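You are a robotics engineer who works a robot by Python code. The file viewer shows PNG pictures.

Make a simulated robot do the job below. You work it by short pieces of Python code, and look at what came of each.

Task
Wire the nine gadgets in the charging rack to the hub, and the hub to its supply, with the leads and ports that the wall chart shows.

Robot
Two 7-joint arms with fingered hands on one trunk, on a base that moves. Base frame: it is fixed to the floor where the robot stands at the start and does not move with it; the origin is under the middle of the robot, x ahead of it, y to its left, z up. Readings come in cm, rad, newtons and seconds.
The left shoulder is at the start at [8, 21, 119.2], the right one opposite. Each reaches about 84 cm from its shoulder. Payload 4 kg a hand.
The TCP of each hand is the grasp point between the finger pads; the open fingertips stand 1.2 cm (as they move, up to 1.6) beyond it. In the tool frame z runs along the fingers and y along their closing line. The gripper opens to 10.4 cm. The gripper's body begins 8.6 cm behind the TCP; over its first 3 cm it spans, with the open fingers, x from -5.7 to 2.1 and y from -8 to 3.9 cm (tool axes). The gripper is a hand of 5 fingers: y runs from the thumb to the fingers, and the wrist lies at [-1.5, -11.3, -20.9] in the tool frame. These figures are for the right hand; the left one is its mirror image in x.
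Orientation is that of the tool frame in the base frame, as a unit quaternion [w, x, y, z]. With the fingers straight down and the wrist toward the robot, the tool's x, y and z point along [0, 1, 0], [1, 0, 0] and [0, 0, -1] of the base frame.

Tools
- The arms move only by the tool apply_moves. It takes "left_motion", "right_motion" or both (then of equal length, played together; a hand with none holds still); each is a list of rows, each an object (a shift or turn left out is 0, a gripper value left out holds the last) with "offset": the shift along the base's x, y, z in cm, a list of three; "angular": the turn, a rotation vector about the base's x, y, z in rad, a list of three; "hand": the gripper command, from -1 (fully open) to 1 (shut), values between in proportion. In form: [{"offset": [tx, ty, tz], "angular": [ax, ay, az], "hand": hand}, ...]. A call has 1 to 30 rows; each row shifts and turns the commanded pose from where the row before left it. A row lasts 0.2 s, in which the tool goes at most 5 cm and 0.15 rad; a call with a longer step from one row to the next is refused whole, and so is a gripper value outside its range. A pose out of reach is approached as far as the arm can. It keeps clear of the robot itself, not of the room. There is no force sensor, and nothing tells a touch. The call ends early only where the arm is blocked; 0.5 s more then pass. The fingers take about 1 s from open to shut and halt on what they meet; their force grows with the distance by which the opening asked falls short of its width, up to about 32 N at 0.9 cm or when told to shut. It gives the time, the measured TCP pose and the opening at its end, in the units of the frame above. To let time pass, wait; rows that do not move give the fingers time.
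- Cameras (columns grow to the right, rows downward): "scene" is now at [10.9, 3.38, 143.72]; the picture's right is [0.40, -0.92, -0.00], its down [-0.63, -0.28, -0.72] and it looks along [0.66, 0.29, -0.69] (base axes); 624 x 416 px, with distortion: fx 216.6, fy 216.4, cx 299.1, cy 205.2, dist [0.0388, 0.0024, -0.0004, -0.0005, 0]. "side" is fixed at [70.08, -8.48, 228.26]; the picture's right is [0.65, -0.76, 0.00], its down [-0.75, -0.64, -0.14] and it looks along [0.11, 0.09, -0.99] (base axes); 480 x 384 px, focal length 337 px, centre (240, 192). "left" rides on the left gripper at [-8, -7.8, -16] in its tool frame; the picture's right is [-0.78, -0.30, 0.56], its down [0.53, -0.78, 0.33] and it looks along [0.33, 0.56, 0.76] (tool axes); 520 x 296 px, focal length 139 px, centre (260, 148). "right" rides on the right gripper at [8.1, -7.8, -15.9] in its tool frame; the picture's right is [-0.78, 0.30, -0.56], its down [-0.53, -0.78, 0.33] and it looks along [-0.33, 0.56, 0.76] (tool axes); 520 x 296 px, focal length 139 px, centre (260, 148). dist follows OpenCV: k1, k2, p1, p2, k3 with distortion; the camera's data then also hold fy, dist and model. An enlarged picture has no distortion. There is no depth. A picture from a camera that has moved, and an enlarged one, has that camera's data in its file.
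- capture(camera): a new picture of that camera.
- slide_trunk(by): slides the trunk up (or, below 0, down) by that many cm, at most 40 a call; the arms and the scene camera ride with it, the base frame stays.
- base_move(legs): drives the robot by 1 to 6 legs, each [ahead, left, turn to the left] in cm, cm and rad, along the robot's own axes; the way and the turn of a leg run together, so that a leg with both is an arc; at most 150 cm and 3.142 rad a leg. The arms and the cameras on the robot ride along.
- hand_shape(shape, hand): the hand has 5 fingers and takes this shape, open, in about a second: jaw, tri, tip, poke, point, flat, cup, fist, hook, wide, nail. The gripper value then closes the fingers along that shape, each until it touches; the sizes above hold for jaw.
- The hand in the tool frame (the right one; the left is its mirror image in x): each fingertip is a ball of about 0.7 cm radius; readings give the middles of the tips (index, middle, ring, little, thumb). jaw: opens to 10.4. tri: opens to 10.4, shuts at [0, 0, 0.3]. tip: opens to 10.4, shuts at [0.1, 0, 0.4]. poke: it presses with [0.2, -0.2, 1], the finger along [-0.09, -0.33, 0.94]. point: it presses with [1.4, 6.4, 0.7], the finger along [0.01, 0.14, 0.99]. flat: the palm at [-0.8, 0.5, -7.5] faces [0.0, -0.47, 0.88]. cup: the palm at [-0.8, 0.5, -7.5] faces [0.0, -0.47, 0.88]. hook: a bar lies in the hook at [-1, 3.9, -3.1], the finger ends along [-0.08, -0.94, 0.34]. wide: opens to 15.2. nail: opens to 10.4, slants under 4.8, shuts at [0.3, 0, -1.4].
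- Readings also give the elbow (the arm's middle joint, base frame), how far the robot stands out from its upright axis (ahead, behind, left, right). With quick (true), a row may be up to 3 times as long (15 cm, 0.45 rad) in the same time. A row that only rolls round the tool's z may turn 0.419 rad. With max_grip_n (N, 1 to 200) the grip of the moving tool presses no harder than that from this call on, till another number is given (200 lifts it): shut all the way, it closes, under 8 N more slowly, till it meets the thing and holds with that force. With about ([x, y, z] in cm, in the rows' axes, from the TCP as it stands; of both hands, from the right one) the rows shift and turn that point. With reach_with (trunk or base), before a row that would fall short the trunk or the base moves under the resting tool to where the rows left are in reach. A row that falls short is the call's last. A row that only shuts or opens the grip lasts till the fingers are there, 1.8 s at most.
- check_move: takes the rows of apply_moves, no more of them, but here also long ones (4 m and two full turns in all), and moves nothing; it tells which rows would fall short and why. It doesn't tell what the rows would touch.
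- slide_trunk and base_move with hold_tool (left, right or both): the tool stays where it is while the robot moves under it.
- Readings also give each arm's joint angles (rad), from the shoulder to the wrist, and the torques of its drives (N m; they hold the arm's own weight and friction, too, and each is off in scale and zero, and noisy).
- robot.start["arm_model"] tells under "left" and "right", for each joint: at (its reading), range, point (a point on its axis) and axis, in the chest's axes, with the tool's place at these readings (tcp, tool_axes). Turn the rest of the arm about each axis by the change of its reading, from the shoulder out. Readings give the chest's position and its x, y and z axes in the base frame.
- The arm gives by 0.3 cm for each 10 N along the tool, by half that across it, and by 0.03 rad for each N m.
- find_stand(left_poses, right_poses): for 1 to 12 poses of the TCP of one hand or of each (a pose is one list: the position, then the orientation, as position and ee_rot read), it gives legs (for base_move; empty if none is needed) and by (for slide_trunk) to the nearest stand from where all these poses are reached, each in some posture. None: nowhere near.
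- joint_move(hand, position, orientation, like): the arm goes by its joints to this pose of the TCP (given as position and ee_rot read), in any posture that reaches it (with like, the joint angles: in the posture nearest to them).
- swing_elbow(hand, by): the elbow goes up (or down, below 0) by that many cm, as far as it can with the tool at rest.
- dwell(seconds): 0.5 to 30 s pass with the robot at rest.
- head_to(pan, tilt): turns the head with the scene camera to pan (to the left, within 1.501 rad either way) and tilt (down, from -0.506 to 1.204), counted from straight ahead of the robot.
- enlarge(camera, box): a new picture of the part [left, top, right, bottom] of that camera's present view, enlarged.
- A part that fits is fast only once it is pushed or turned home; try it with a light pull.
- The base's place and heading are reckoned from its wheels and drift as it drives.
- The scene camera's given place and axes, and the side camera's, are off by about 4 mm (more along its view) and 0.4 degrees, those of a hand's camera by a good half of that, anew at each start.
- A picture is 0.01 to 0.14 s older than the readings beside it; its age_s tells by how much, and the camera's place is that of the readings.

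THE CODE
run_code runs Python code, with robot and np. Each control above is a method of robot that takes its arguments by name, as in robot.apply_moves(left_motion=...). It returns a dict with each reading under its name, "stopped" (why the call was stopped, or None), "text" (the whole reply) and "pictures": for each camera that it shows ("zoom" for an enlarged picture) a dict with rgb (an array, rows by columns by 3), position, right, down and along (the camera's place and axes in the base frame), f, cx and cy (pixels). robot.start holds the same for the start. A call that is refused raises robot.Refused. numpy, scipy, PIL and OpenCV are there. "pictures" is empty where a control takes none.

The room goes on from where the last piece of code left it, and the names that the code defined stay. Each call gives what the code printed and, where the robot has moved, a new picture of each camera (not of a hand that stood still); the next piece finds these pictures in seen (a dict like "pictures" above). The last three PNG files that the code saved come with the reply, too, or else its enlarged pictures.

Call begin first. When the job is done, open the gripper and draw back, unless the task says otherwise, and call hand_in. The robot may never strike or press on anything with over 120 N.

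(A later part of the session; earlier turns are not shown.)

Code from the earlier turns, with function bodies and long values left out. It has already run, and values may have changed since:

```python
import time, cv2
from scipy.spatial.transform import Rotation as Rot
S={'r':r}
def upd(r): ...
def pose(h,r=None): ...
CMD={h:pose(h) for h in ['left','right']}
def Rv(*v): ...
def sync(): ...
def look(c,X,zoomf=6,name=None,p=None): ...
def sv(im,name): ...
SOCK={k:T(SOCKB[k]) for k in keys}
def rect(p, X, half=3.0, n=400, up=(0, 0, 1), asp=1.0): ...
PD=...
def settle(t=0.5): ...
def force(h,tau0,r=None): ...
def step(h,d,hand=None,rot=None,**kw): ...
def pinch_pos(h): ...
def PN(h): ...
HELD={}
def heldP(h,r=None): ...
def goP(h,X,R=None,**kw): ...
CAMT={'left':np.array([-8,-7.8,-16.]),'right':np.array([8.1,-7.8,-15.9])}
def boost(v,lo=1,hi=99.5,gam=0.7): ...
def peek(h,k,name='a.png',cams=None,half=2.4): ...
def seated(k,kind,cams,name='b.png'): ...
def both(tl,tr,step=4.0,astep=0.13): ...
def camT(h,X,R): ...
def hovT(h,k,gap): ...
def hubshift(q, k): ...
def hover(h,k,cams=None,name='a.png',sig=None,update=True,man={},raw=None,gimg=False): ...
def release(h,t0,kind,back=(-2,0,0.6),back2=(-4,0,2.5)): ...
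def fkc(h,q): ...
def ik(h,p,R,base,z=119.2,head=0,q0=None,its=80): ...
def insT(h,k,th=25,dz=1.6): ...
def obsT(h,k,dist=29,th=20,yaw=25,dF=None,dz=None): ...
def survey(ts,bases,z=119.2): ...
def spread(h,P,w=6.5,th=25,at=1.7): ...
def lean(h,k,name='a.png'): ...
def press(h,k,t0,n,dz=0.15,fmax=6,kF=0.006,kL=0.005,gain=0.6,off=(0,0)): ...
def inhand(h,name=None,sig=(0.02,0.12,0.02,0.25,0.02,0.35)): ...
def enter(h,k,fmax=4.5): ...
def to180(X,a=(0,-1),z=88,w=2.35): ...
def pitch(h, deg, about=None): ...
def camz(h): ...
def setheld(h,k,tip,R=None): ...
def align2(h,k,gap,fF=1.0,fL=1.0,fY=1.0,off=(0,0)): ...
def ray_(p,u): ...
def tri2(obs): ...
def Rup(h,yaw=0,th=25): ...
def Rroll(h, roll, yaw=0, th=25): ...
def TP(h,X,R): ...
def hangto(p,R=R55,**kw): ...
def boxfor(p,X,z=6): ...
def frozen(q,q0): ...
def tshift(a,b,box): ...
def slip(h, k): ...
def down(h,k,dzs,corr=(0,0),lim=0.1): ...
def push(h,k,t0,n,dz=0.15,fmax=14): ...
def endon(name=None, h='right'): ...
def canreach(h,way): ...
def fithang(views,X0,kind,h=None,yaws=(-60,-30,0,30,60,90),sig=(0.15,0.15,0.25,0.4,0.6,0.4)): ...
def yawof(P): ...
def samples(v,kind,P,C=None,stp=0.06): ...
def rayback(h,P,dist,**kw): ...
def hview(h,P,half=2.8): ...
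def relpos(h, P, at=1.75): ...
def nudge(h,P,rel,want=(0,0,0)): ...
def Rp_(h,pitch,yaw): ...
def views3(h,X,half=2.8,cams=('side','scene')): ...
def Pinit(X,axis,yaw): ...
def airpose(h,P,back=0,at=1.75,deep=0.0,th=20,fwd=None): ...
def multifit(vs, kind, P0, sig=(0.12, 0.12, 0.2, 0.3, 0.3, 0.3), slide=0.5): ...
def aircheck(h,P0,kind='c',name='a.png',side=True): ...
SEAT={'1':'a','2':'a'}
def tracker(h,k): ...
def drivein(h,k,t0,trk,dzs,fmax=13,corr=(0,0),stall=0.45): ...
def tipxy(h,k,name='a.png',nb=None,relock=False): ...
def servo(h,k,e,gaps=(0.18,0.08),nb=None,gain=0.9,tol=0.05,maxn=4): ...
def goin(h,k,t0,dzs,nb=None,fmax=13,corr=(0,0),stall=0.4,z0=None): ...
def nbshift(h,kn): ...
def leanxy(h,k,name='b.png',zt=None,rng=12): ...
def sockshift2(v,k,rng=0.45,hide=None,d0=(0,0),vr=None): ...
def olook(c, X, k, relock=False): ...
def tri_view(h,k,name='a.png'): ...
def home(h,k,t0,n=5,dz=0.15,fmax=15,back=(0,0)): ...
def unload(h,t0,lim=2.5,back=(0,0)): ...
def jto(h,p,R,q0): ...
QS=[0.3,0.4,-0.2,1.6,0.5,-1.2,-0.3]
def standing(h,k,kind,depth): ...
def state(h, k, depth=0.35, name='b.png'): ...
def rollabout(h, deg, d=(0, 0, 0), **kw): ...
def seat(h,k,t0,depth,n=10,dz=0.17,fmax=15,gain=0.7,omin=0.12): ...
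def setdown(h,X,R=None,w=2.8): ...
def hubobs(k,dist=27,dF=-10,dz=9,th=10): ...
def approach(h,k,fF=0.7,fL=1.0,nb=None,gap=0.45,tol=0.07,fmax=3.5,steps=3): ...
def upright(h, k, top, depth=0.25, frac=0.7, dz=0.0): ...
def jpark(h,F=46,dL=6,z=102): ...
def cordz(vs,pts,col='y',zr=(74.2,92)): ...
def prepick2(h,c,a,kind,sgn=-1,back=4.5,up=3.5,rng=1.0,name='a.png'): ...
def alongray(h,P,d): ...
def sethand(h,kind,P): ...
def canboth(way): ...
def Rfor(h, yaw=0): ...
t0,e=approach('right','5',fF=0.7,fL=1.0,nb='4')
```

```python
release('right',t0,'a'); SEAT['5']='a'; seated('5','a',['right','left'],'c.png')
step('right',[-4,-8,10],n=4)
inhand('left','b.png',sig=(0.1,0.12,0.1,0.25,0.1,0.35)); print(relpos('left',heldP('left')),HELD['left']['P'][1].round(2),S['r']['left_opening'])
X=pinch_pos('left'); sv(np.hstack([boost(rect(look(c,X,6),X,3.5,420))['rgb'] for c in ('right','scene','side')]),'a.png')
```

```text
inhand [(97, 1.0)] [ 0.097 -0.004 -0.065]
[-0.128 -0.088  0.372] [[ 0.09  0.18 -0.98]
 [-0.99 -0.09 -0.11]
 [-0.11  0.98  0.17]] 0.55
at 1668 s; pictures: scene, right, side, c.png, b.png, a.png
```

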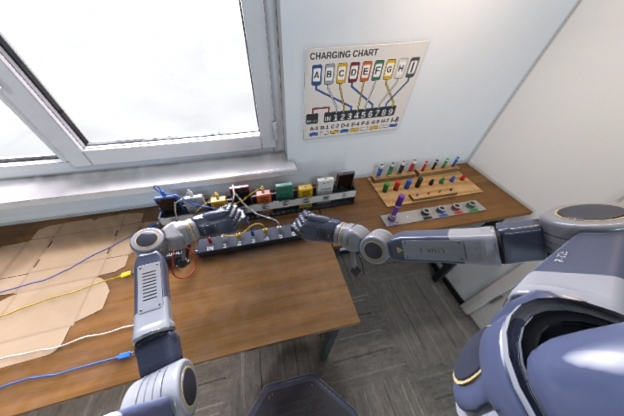

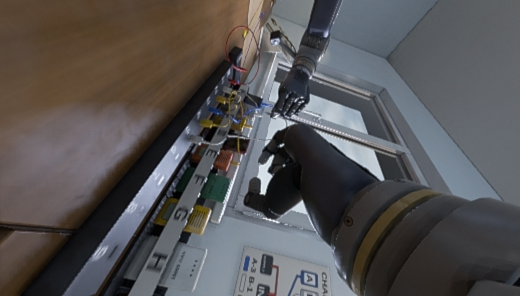

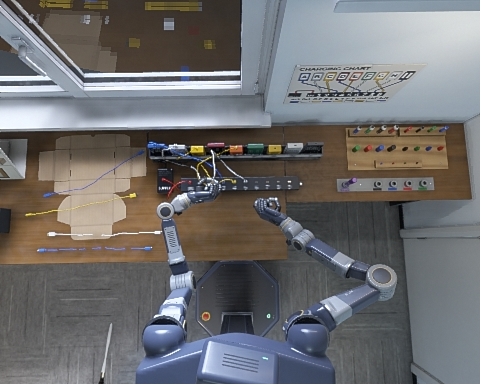

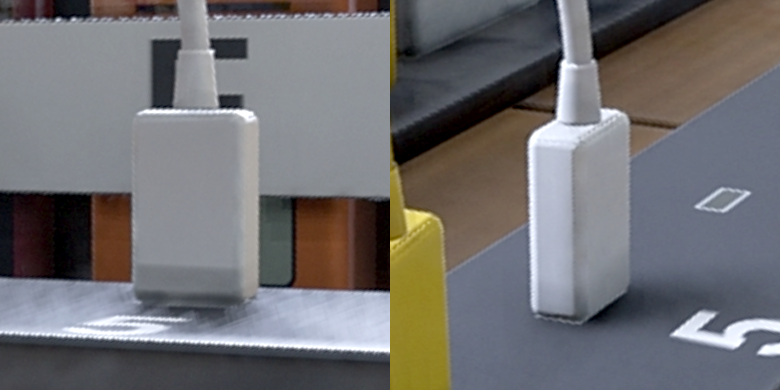

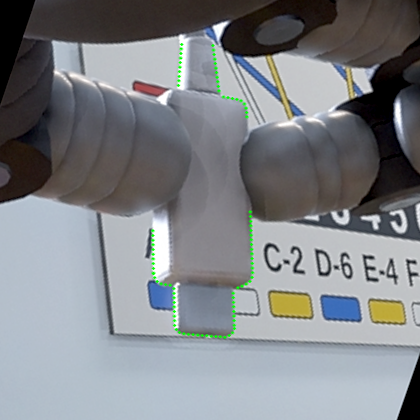

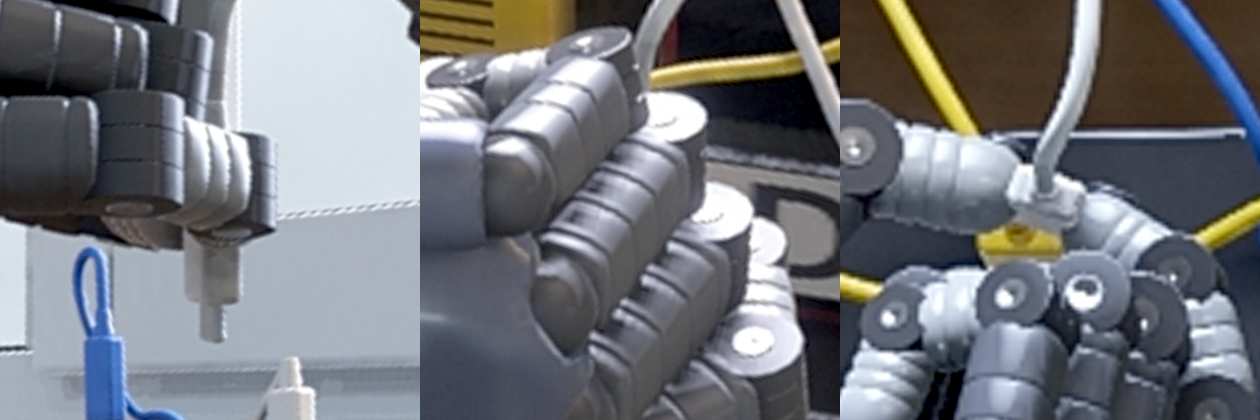

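```python
Rl=Rfor('left'); print(Rl.round(2))
tr=obsT('right','F',dist=27,th=15,dF=-11,dz=7.5); Xr=tr[0]+tr[1]@PN('right'); print(Xr)
step('right',[0,-10,6],n=3)
ok=jto('right',tr[0]+[-12,-8,7],tr[1],QS)
goP('left',[72,-48,103],quiet=True)
Rl2=Rv(0,3,0)@Rl
print(canreach('left',[([76,-59.5,104],Rl2),([86,-59.5,97],Rl2),([87,-59.5,90],Rl2)]))
goP('left',[78,-59.5,103],Rl2); 
X=np.array([78,-54,90.]); sv(np.hstack([boost(rect(look(c,X,z),X,16,500))['rgb'] for c,z in (('right',1.5),('scene',3),('side',6))]),'a.png')
```

```text
[[ 0.18 -0.09  0.98]
 [ 0.09 -0.99 -0.11]
 [ 0.98  0.11 -0.17]]
[ 87.155 -72.681  99.435]
right p [ 76.651 -80.152 106.29 ] err [ 0.175 -0.087  0.017] rot err deg [ 0.104 -0.238  0.151] open 1.97 q [ 0.712  1.052 -0.415  0.873  1.726 -1.559 -2.683]
(True, 'every row is in reach\nleft fingertips at the last pose, as now bent (base frame): [[105.5, 13.5, 89.9], [101.4, 12.0, 92.0], [100.9, 12.1, 93.9], [100.6, 12.2, ')
left p [ 79.362 -59.616 103.02 ] err [-0.095  0.024  0.125] rot err deg [0.051 0.059 0.038] open 0.55 q [-0.414  0.686  0.066  1.276  0.672 -0.632 -2.002]
at 1678 s; pictures: scene, right, left, side, a.png
```

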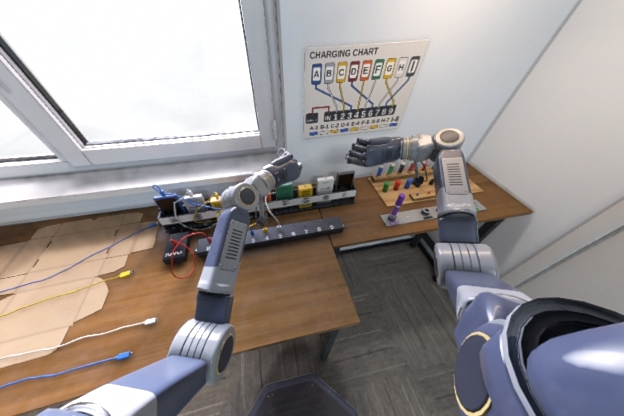

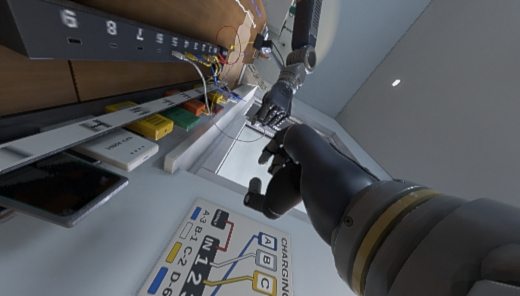

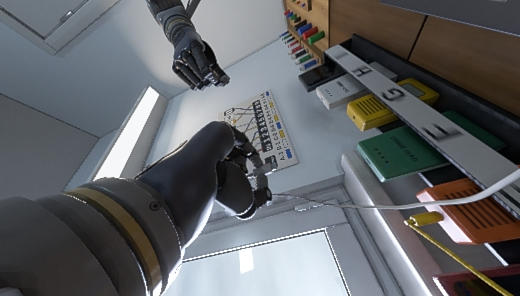

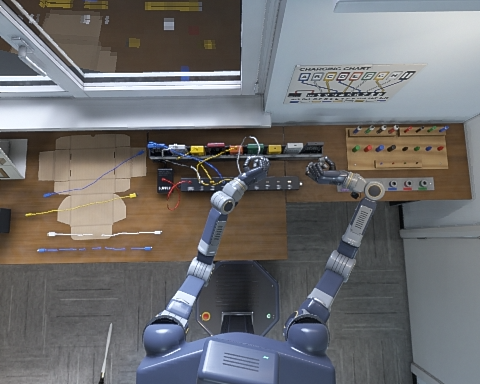

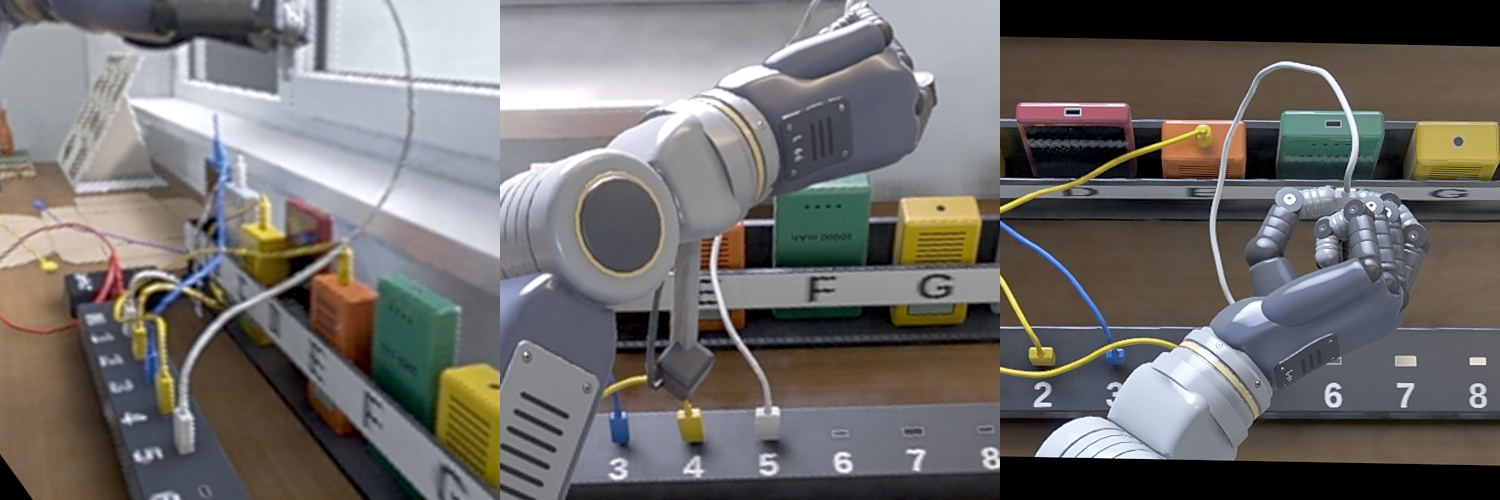

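```python
goP('left',[86,-59.5,96],Rl2,step=2.5); settle()
inhand('left',None,sig=(0.1,0.12,0.1,0.25,0.1,0.35)); print(relpos('left',heldP('left')),HELD['left']['P'][1][:,2].round(2),S['r']['left_opening'])
step('left',[0,0,0],hand=1.0,max_grip_n=15); settle()
inhand('left','b.png',sig=(0.1,0.12,0.1,0.25,0.1,0.35)); print(relpos('left',heldP('left')),HELD['left']['P'][1][:,2].round(2),S['r']['left_opening'])
both(hovT('left','F',1.4),tr); settle()
P=hover('left','F',raw='c.png',sig=(0.08,0.08,0.05,0.3,0.3,0.3))
```

```text
left p [ 87.7   -59.768  95.82 ] err [ 0.244 -0.128 -0.075] rot err deg [0.051 0.059 0.038] open 0.55 q [-0.335  0.895  0.054  0.675  1.292 -0.456 -2.7  ]
inhand [(93, 1.0)] [-0.048 -0.069 -0.013]
[-0.112  0.036  0.404] [-0.98 -0.15  0.09] 0.55
inhand [(90, 1.0)] [0.261 0.022 0.098]
[-0.026 -0.029  0.44 ] [-0.97 -0.24  0.08] 0.44
NOT MOVED left hand would fall short: row 5 (row 5: joint 7 at its end (1 is at the shoulder); short by 0.9 cm and 0.0 rad; another posture of the arm reaches the last pose; with reach_with the robot looks for a place from which the rows are in reach)
right hand would fall short: row 4, 5 (row 4: joint 7 at its end (1 is at the shoulder); short by 0.8 cm and 0.0 rad; the last pose is in reach with the trunk moved by -10.0 cm; with reach_with the robot looks for a place from which the rows are in reach)
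left fingertips at the last pose, as now bent (base frame): [[105.5, 13.1, 91.7], [101.5, 11.5, 93.8], [100.9, 11.6, 95.7], [100.7, 11.7, 96.9], [104.1, 14.7, 91.8]]
right fingertips at the last pose, as now bent (base frame): [[112.4, 5.5, 99.4], [113.2, 1.8, 101.4], [113.3, 1.4, 103.1], [113.3, 1.0, 104.4], [115.5, 4.0, 99.4]]
Traceback (most recent call last):
  File "code312", line 5, in <module>
    both(hovT('left','F',1.4),tr); settle()
    ~~~~^^^^^^^^^^^^^^^^^^^^^^^^^
  File "code89", line 6, in both
    if 'short' in t: print('NOT MOVED',t); raise RuntimeError('reach')
                                           ^^^^^^^^^^^^^^^^^^^^^^^^^^^
RuntimeError: reach
at 1682 s; pictures: scene, left, side, b.png
```

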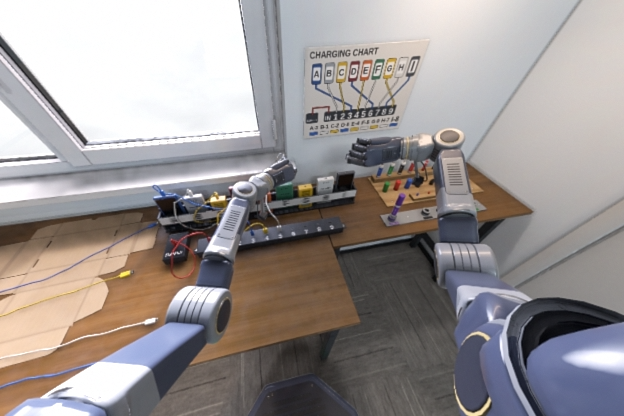

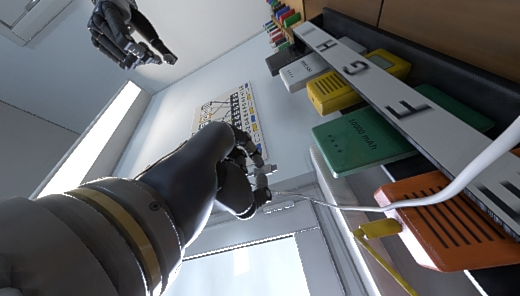

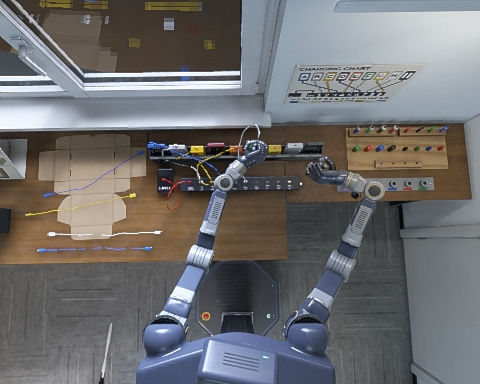

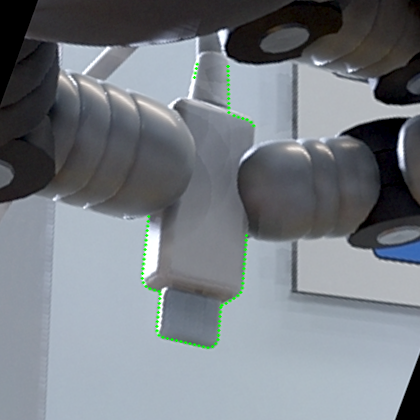

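```python
print(S['r']['left_joint angles'],S['r']['left_elbow'],S['r']['right_joint angles'],S['r']['right_elbow'])
step('left',[0,0,0],hand=1.0,max_grip_n=9)
r=upd(robot.swing_elbow(hand='left',by=4)); settle(); print(S['r']['left_joint angles'],S['r']['left_elbow'],S['r']['left_opening'])
X=pinch_pos('left'); sv(np.hstack([boost(rect(look(c,X,6),X,3.5,420))['rgb'] for c in ('right','left','side')]),'a.png')
X=np.array([88,-57,93.]); sv(np.hstack([boost(rect(look(c,X,z),X,16,500))['rgb'] for c,z in (('right',1.5),('scene',3),('side',6))]),'b.png')
```

```text
[-0.333, 0.894, 0.052, 0.681, 1.286, -0.457, -2.693] [54.89, -1.7, 98.88] [0.714, 1.051, -0.417, 0.881, 1.724, -1.557, -2.677] [87.84, -41.48, 102.87]
[-0.614, 1.025, 0.986, 0.682, 0.735, -0.684, -2.953] [59.57, -8.86, 102.52] 0.46
at 1685 s; pictures: scene, side, a.png, b.png
```

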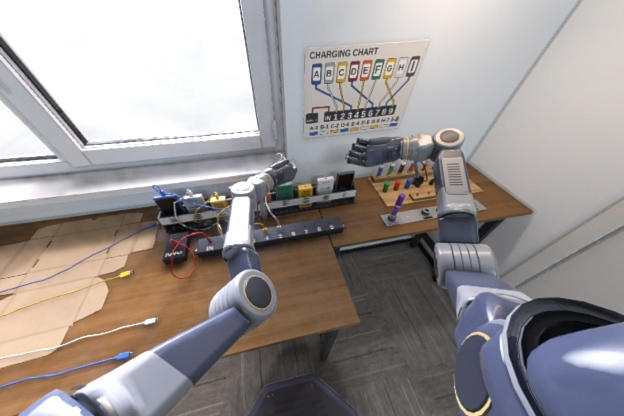

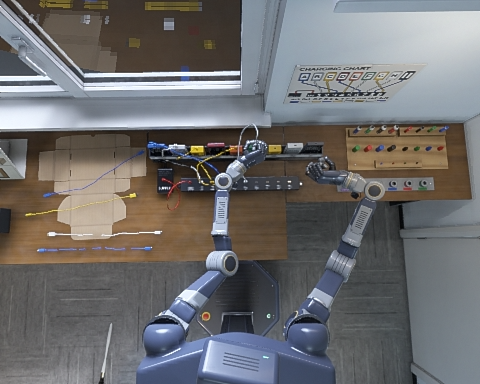

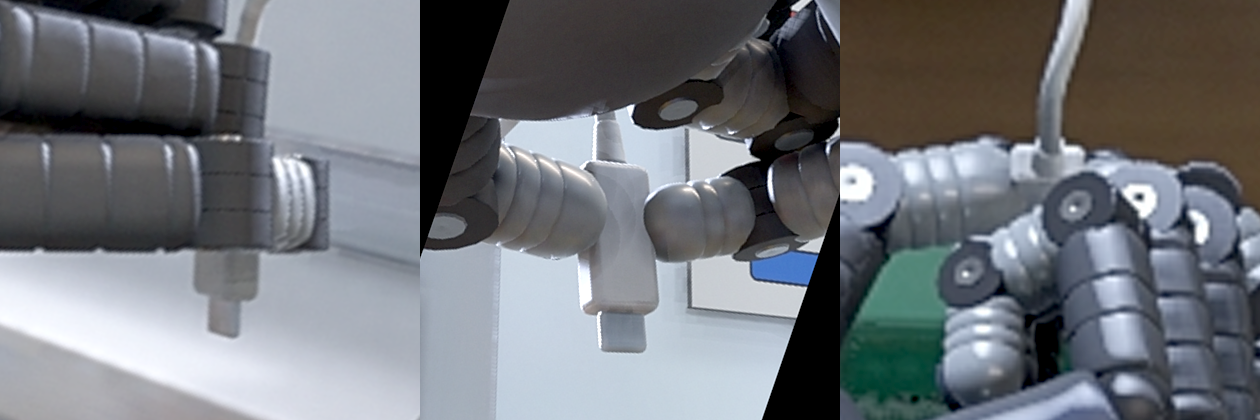

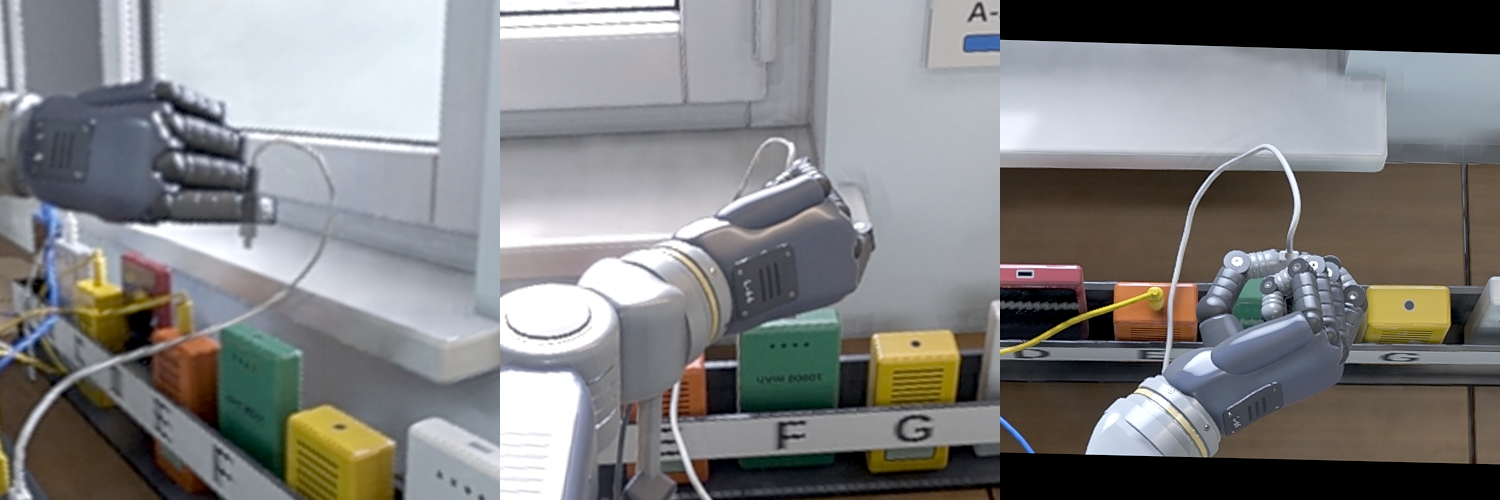

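```python
r=upd(robot.swing_elbow(hand='left',by=-6)); print(S['r']['left_joint angles'],S['r']['left_elbow'])
r=upd(robot.slide_trunk(by=-9,hold_tool='both')); settle(); print(r['stopped'],S['r']['chest position'])
for h in ('left','right'): print(h,S['r'][h+'_joint angles'],S['r'][h+'_elbow'],pose(h)[0]-CMD[h][0])
sync()
inhand('left','b.png',sig=(0.1,0.12,0.1,0.25,0.1,0.35)); print(relpos('left',heldP('left')),HELD['left']['P'][1][:,2].round(2),S['r']['left_opening'])
Rl=Rfor('left'); Rl2=Rv(0,8,0)@Rl; print(Rl2.round(2))
print(canboth([(([86.6,-59.5,91.5],Rl2),(Xr,tr[1])),(([86.95,-59.5,89.3],Rl2),(Xr,tr[1]))]))
```

```text
[-0.419, 0.904, 0.298, 0.679, 1.138, -0.518, -2.745] [55.76, -3.73, 99.2]
None [43.17, -31.07, 110.34]
left [-0.412, 0.972, 0.234, 0.86, 0.806, -0.618, -2.311] [57.06, -3.33, 92.0] [ 0.054 -0.169  0.015]
right [0.703, 1.211, -0.384, 0.897, 1.749, -1.585, -2.503] [90.32, -40.99, 97.78] [-0.016 -0.071 -0.073]
inhand [(92, 0.99)] [-0.152 -0.037 -0.093]
[-0.18  -0.09   0.451] [-0.99 -0.11  0.07] 0.46
[[ 0.21 -0.03  0.98]
 [ 0.11 -0.99 -0.05]
 [ 0.97  0.11 -0.21]]
(True, 'every row is in reach\nleft fingertips at the last pose, as now bent (base frame): [[105.3, 13.7, 89.2], [101.3, 12.0, 91.1], [100.8, 11.9, 93.0], [100.5, 12.0, 94.2], [103.8, 15.2, 89.2]]\nright finger')
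at 1689 s; pictures: scene, side, b.png
```

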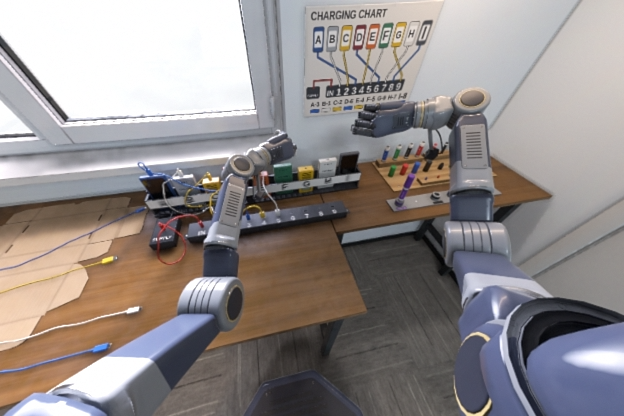

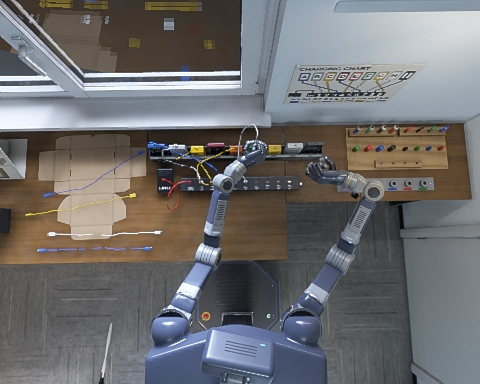

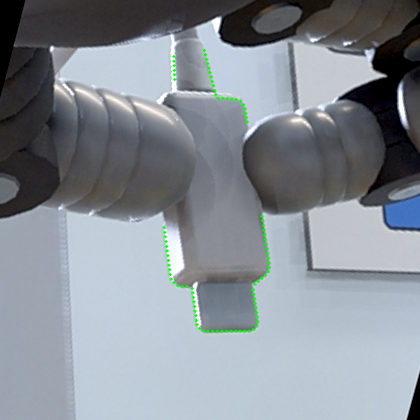

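```python
def hovR(h,k,gap,R):
    Pt=HELD[h]['P']; tip=R@(Pt[0]+Pt[1][:,2]*PD[HELD[h]['kind']]['l']); return (SOCK[k]+[0,0,gap]-tip,R)
both(hovR('left','F',1.3,Rl2),tr,step=2.5); settle()
p,R=pose('left'); print('cam',p+R@CAMT['left'])
P=hover('left','F',raw='c.png',sig=(0.08,0.08,0.05,0.3,0.3,0.3))
```

```text
left p [ 88.305 -59.65   91.78 ] err [0.021 0.201 0.1  ] rot err deg [-0.066 -0.22  -0.434] open 0.49 q [-0.433  0.942  0.258  0.757  0.946 -0.482 -2.506]
right p [ 88.559 -71.966  99.13 ] err [ 0.083  0.099 -0.143] rot err deg [ 0.07  -0.183 -0.256] open 1.97 q [ 0.291  1.478  0.764  0.073  0.607 -1.44  -3.   ]
cam [ 71.175 -52.044  86.362]
  left ref score 0.96 shift cm [-0.083  0.043]
  right ref score 0.74 shift cm [-0.004 -0.095]
  fit [(95, 0.99), (79, 0.91)] moved [-0.012 -0.017  0.053] opening 0.49
tip-sock [0.013 0.056 1.427]  lean of tip F -3.4 L 1.0 yaw 0.6
at 1693 s; pictures: scene, right, left, side, a.png, c.png
```

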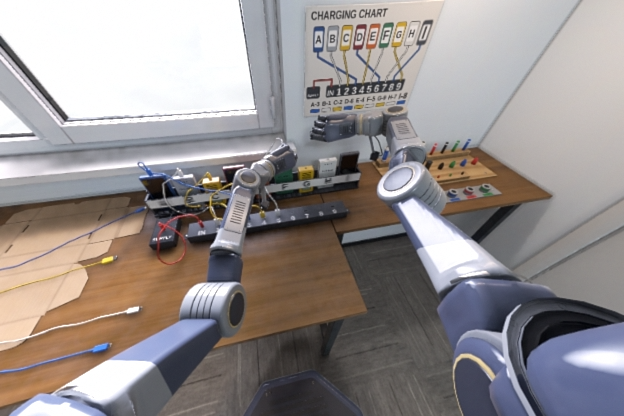

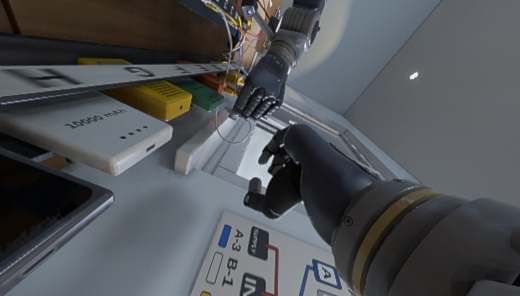

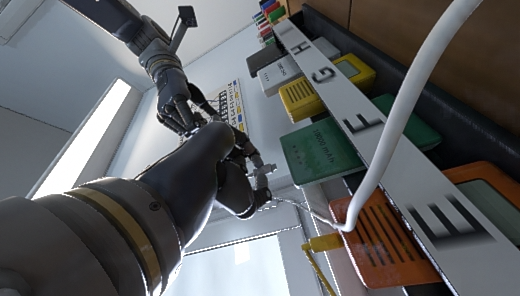

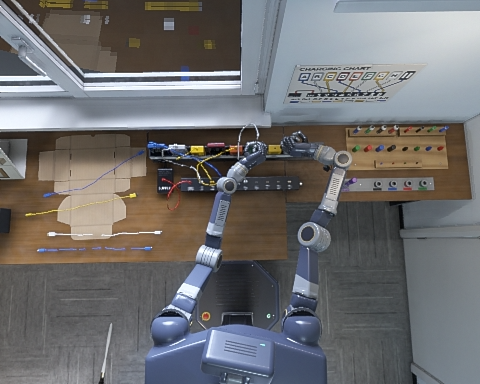

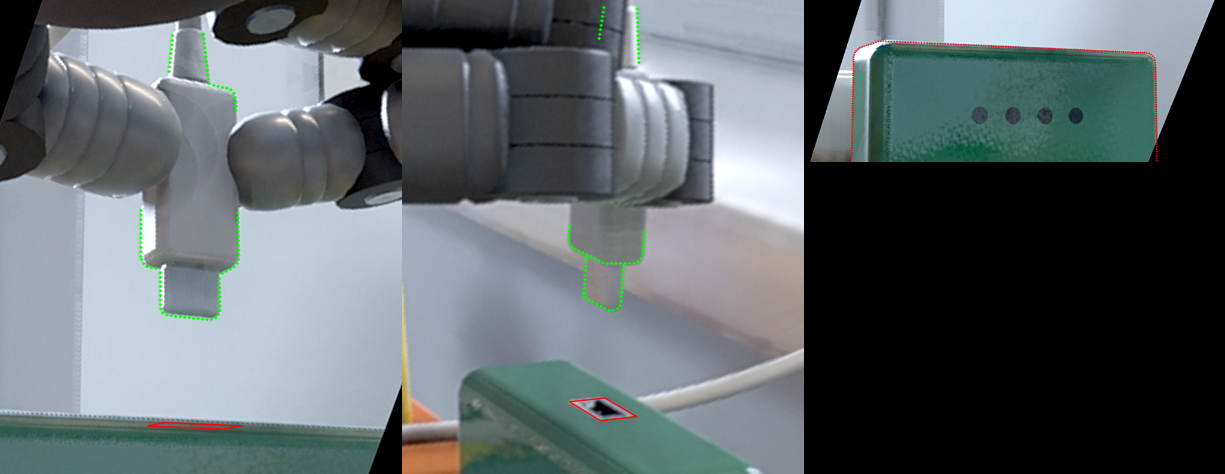

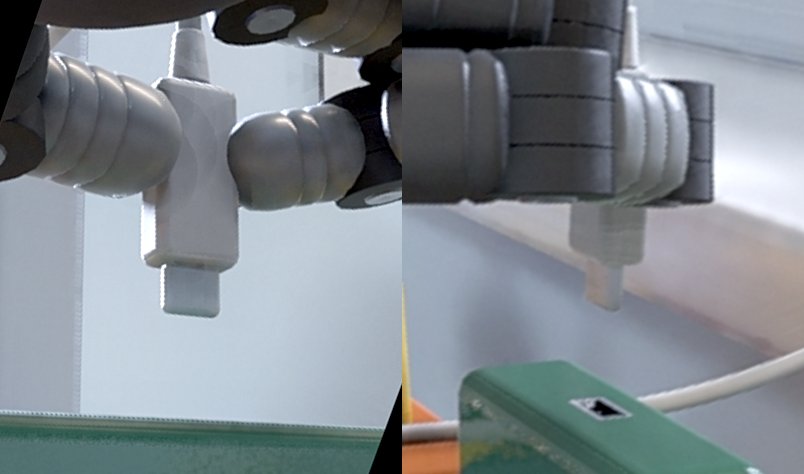

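```python
t0,e=approach('left','F',fF=0.0,fL=1.0,fmax=3.0); print(S['r']['left_joint angles'])
```

```text
own lock 0.95 [-0.061  0.227]
  observer lock 0.85 [-0.013 -0.096]
tip offset F 0.087 L 0.005 gap own 0.58 obs 0.48 match 1.0 0.98
  own lock 0.95 [-0.072  0.061]
tip offset F 0.043 L -0.054 gap own 0.31 obs 0.24 match 1.0 1.0
cmd -0.36 f [-0.4 -0.   2. ] open 0.5   own lock 0.9 [0.099 0.197]
tip offset F -0.013 L 0.010 gap own 0.12 obs -0.00 match 1.0 0.97
cmd -0.51 f [ 0.7 -0.8  3. ] open 0.5   own lock 0.94 [-0.064  0.08 ]
tip offset F 0.013 L -0.005 gap own 0.01 obs -0.10 match 1.0 0.97
[-0.428, 0.927, 0.269, 0.721, 1.073, -0.471, -2.635]
at 1696 s; pictures: scene, left, side, a.png, b.png
```

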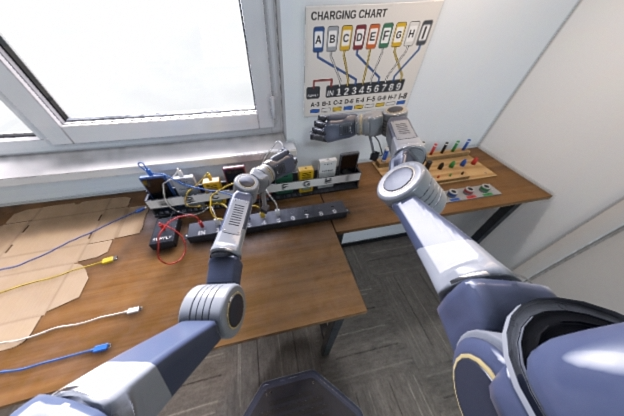

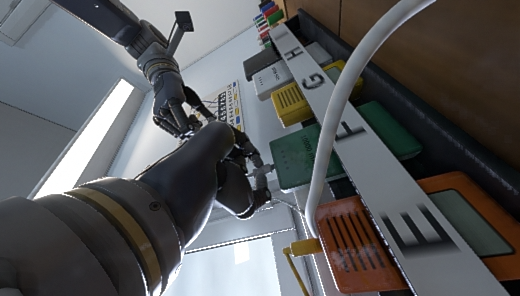

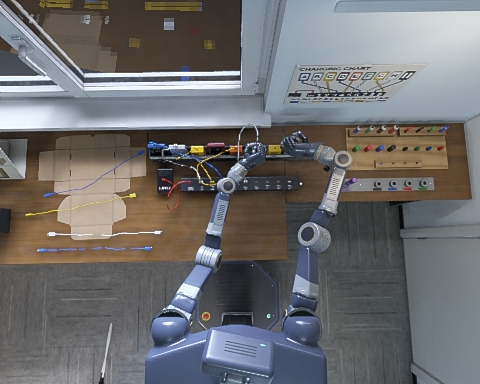

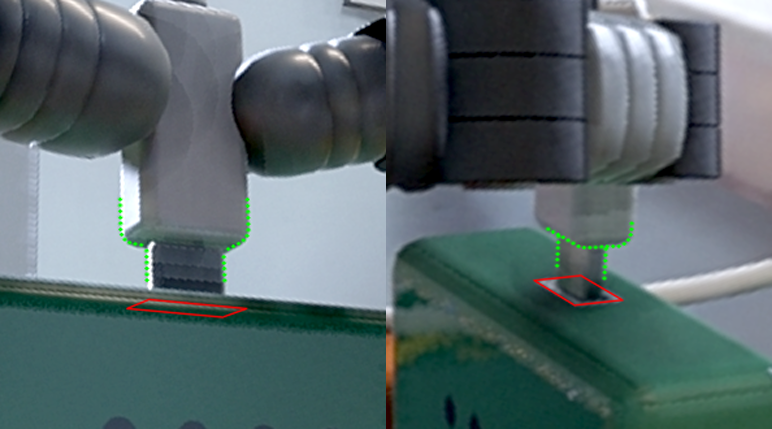

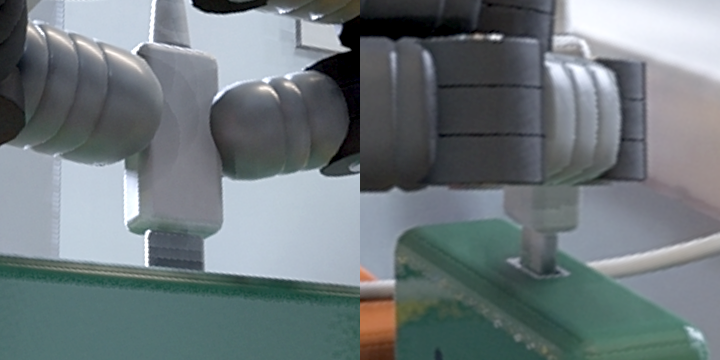

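```python
def close(h,k,name='a.png',half=1.2,cams=None):
    o='left' if h=='right' else 'right'; X=SOCK[k]+[0,0,0.45]
    vs=[boost(rect(look(c,X,6),X,half,400,asp=1.0)) for c in (cams or (h,o))]; im=np.hstack([v['rgb'] for v in vs])
    if name: sv(im,name)
    return im
i0=close('left','F',None)
step('left',[0,-0.05,-0.14]); print(force('left',t0).round(1),S['r']['left_opening'],state('left','F',0.15))
i1=close('left','F',None); sv(np.vstack([i0,i1]),'a.png')
```

```text
[-0.1 -0.6  4.8] 0.5 (array([ 1.543, -0.201]), np.float64(0.12333333333333332), [np.float64(-0.5), np.float64(1.5)])
at 1696 s; pictures: scene, side, b.png, a.png
```

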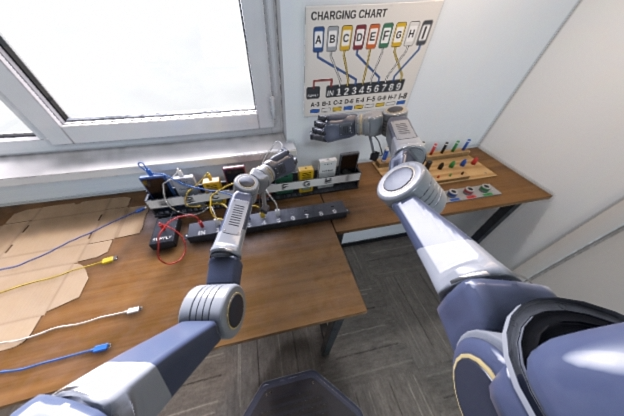

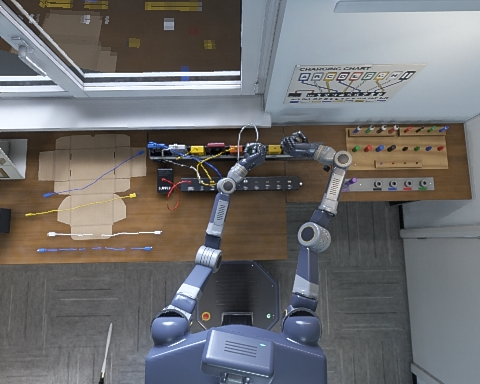

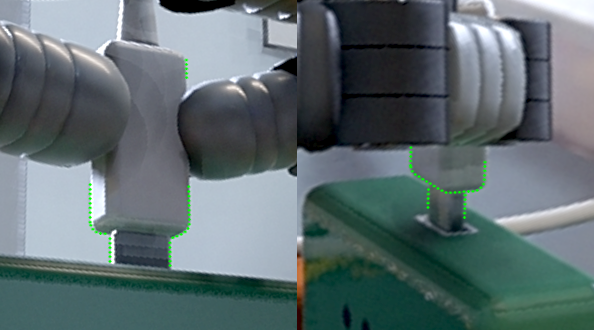

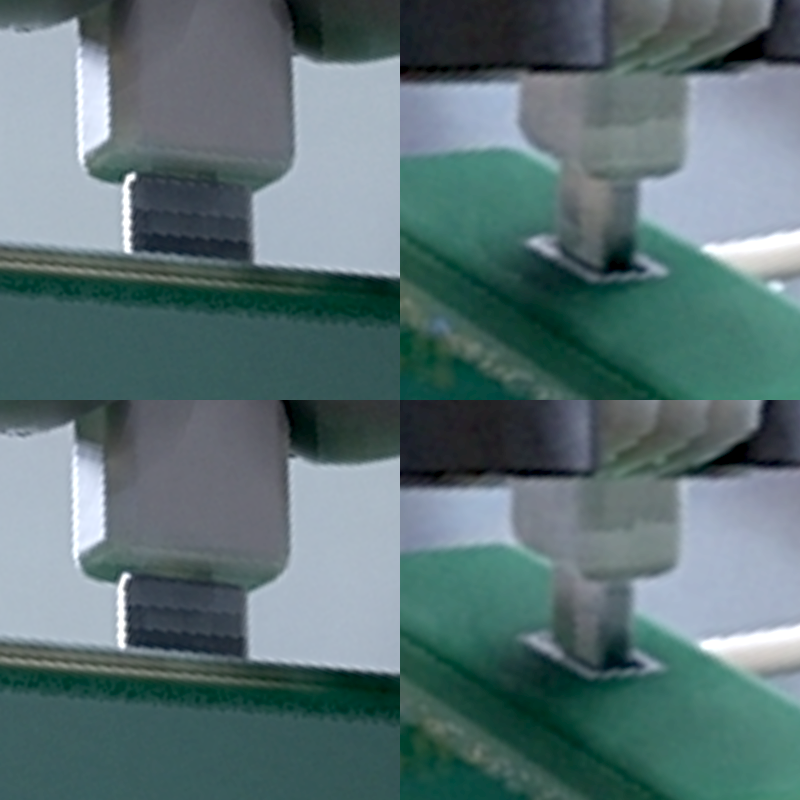

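```python
step('left',[0,-0.03,0.3]); step('left',[0.02,-0.1,0.05]); print(force('left',t0).round(1))
i0=close('left','F',None)
step('left',[0,0,-0.22]); print(force('left',t0).round(1),S['r']['left_opening'],state('left','F',0.15))
i1=close('left','F',None); sv(np.vstack([i0,i1]),'a.png')
```

```text
[-5.7  3.7  1.7]
[-4.3  3.3  3.1] 0.49 (array([ 2.507, -1.773]), np.float64(0.13666666666666666), [np.float64(0.5), np.float64(3.0)])
at 1698 s; pictures: scene, side, b.png, a.png
```

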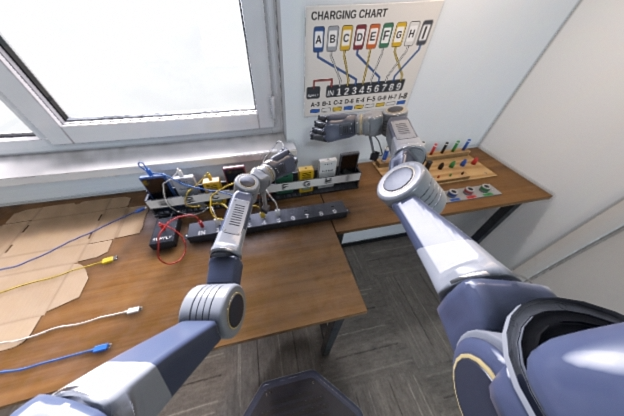

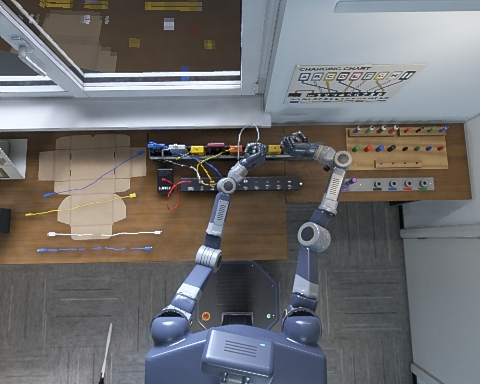

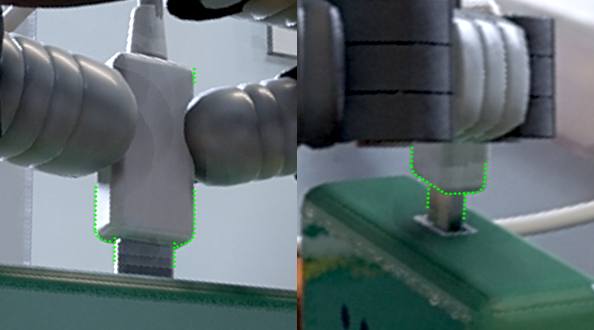

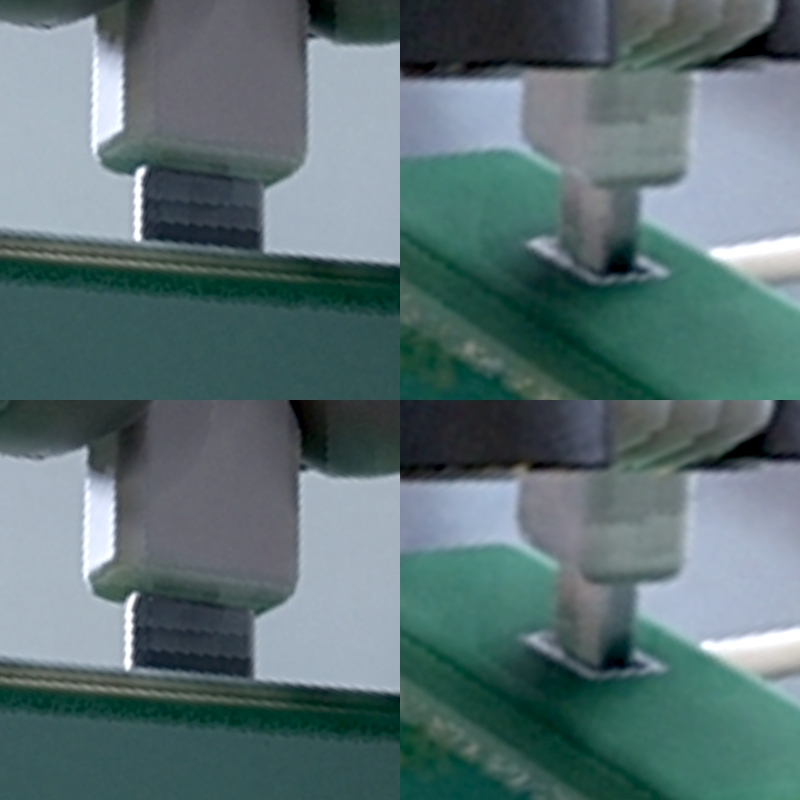

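```python
step('left',[0,0,0],hand=1.0,max_grip_n=13); settle()
print(force('left',t0).round(1),S['r']['left_opening'],state('left','F',0.15,name=None))
ims=[]
for i in range(2):
    step('left',[-0.04,0,-0.16]); print(force('left',t0).round(1),S['r']['left_opening'],state('left','F',0.2)); ims.append(close('left','F',None))
sv(np.vstack(ims),'a.png')
```

```text
[-0.1 -1.2  5.2] 0.49 (array([-7.833, -5.692]), np.float64(0.4033333333333333), [np.float64(8.5), np.float64(-5.0)])
[-3.5 -1.5  6.2] 0.49 (array([-7.204, -9.343]), np.float64(-0.013333333333333336), [np.float64(11.5), np.float64(-3.0)])
[-1.7  2.6  5.1] 0.5 (array([-0.135, -1.604]), np.float64(0.26666666666666666), [np.float64(1.5), np.float64(0.5)])
at 1700 s; pictures: scene, side, b.png, a.png
```

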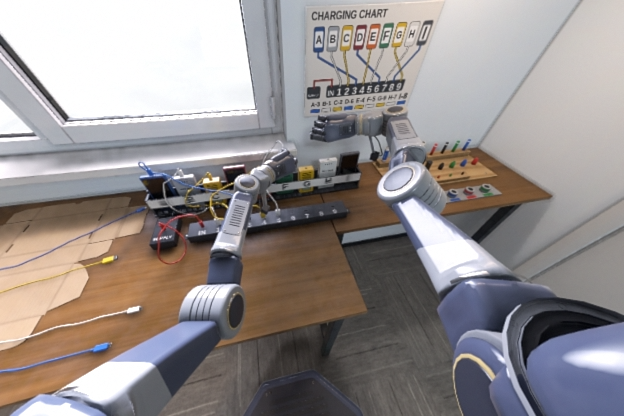

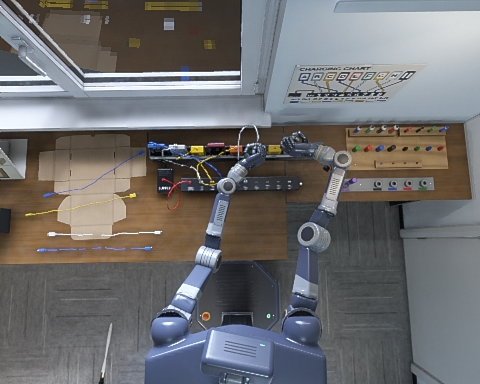

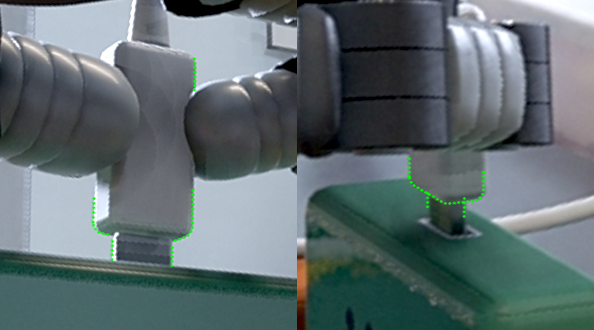

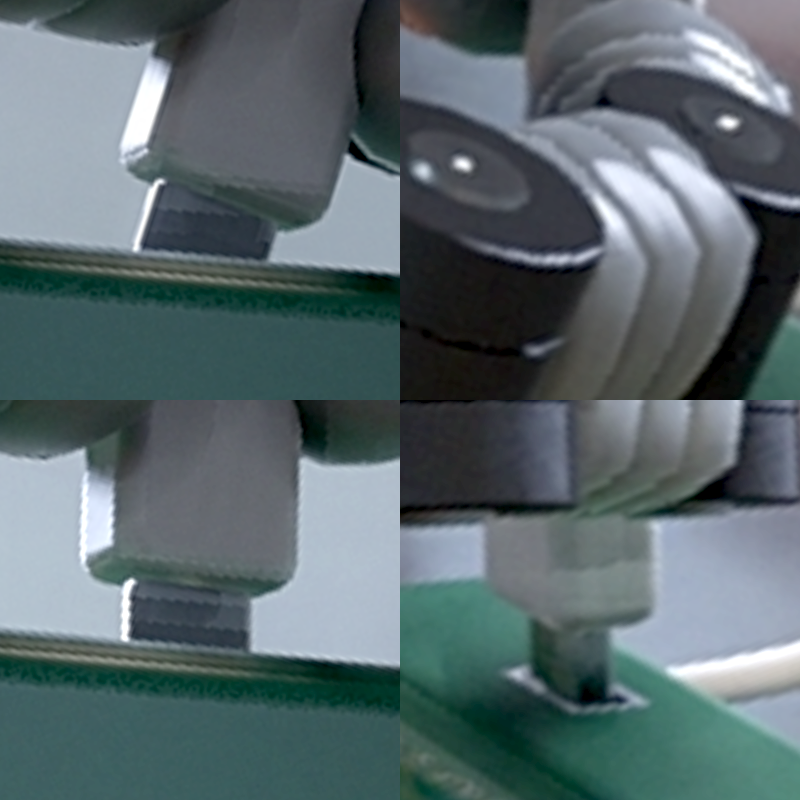

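```python
settle()
for h in ('left','right'): print(h,S['r'][h+'_joint angles'],S['r'][h+'_elbow'],pose(h)[0]-CMD[h][0],np.degrees(Rot.from_matrix(pose(h)[1]@CMD[h][1].T).as_rotvec()))
print(S['r']['chest position'],force('left',t0).round(1),S['r']['left_opening'])
tri_view('left','F')
```

```text
left [-0.429, 0.923, 0.267, 0.721, 1.082, -0.468, -2.646] [56.14, -3.83, 90.82] [0.041 0.099 0.314] [-0.129 -0.538 -0.322]
right [0.291, 1.478, 0.761, 0.072, 0.609, -1.44, -2.998] [89.07, -27.28, 106.08] [ 0.052  0.183 -0.083] [-0.009 -0.1   -0.364]
[43.11, -31.14, 110.25] [-0.5  1.9  6.4] 0.5
at 1701 s; pictures: scene, side, a.png
```

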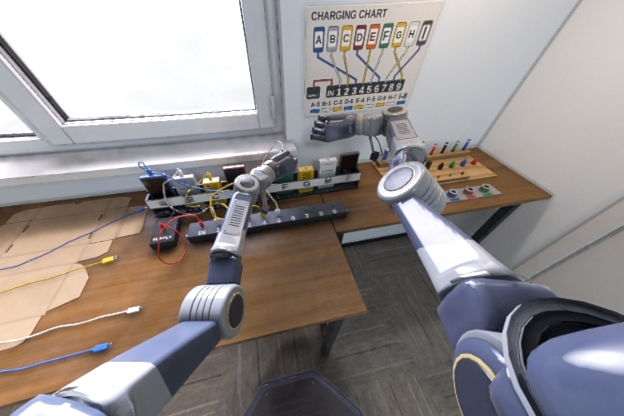

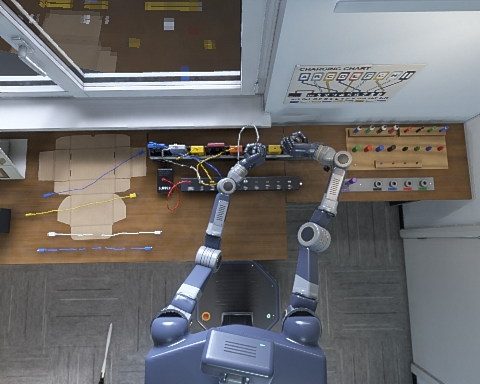

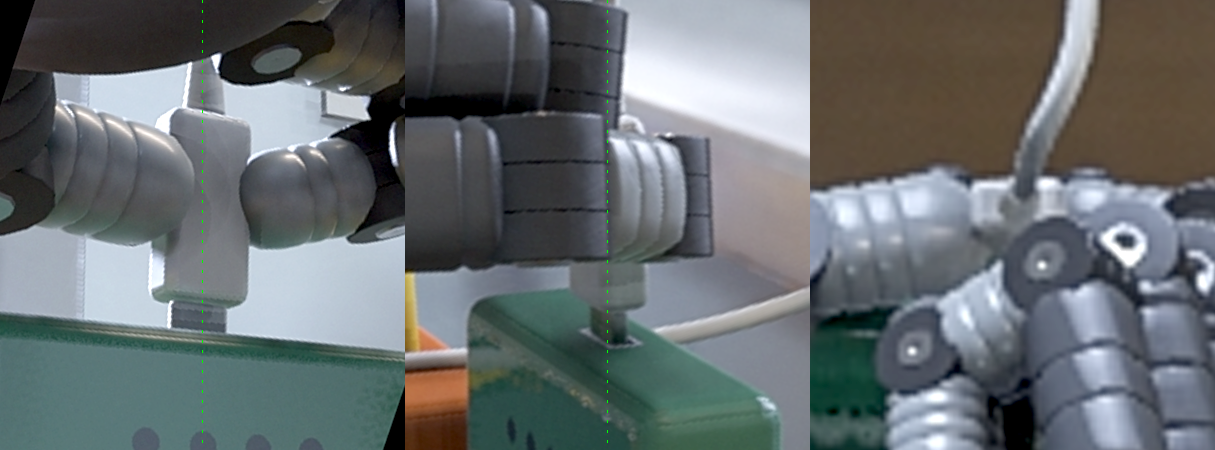

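```python
step('left',[0,0,0],hand=1.0,max_grip_n=16); settle()
ims=[]
for i in range(4):
    step('left',[0,0,-0.16]); f=force('left',t0); st=state('left','F',0.3+0.05*i); print(f.round(1),S['r']['left_opening'],st); ims.append(close('left','F',None,half=1.6))
    if np.abs(st[0]).max()>6 or f[2]>13: break
sv(cv2.resize(np.hstack([np.vstack([i[:,:400],i[:,400:]]) for i in ims]),None,fx=0.75,fy=0.75),'a.png')
```

```text
[-0.8  1.6  7.8] 0.51 (array([-2.128, -1.183]), np.float64(0.2866666666666667), [np.float64(2.0), np.float64(-1.5)])
[ 2.4 -0.4  8.6] 0.51 (array([-2.128, -1.184]), np.float64(0.29666666666666663), [np.float64(2.0), np.float64(-1.5)])
[ 3.  -0.8 10.2] 0.52 (array([ 4.107, -3.128]), np.float64(0.4), [np.float64(1.0), np.float64(5.0)])
[ 1.6 -0.4 12.3] 0.53 (array([ 7.292, -4.581]), np.float64(0.69), [np.float64(1.0), np.float64(8.5)])
at 1704 s; pictures: scene, side, b.png, a.png
```

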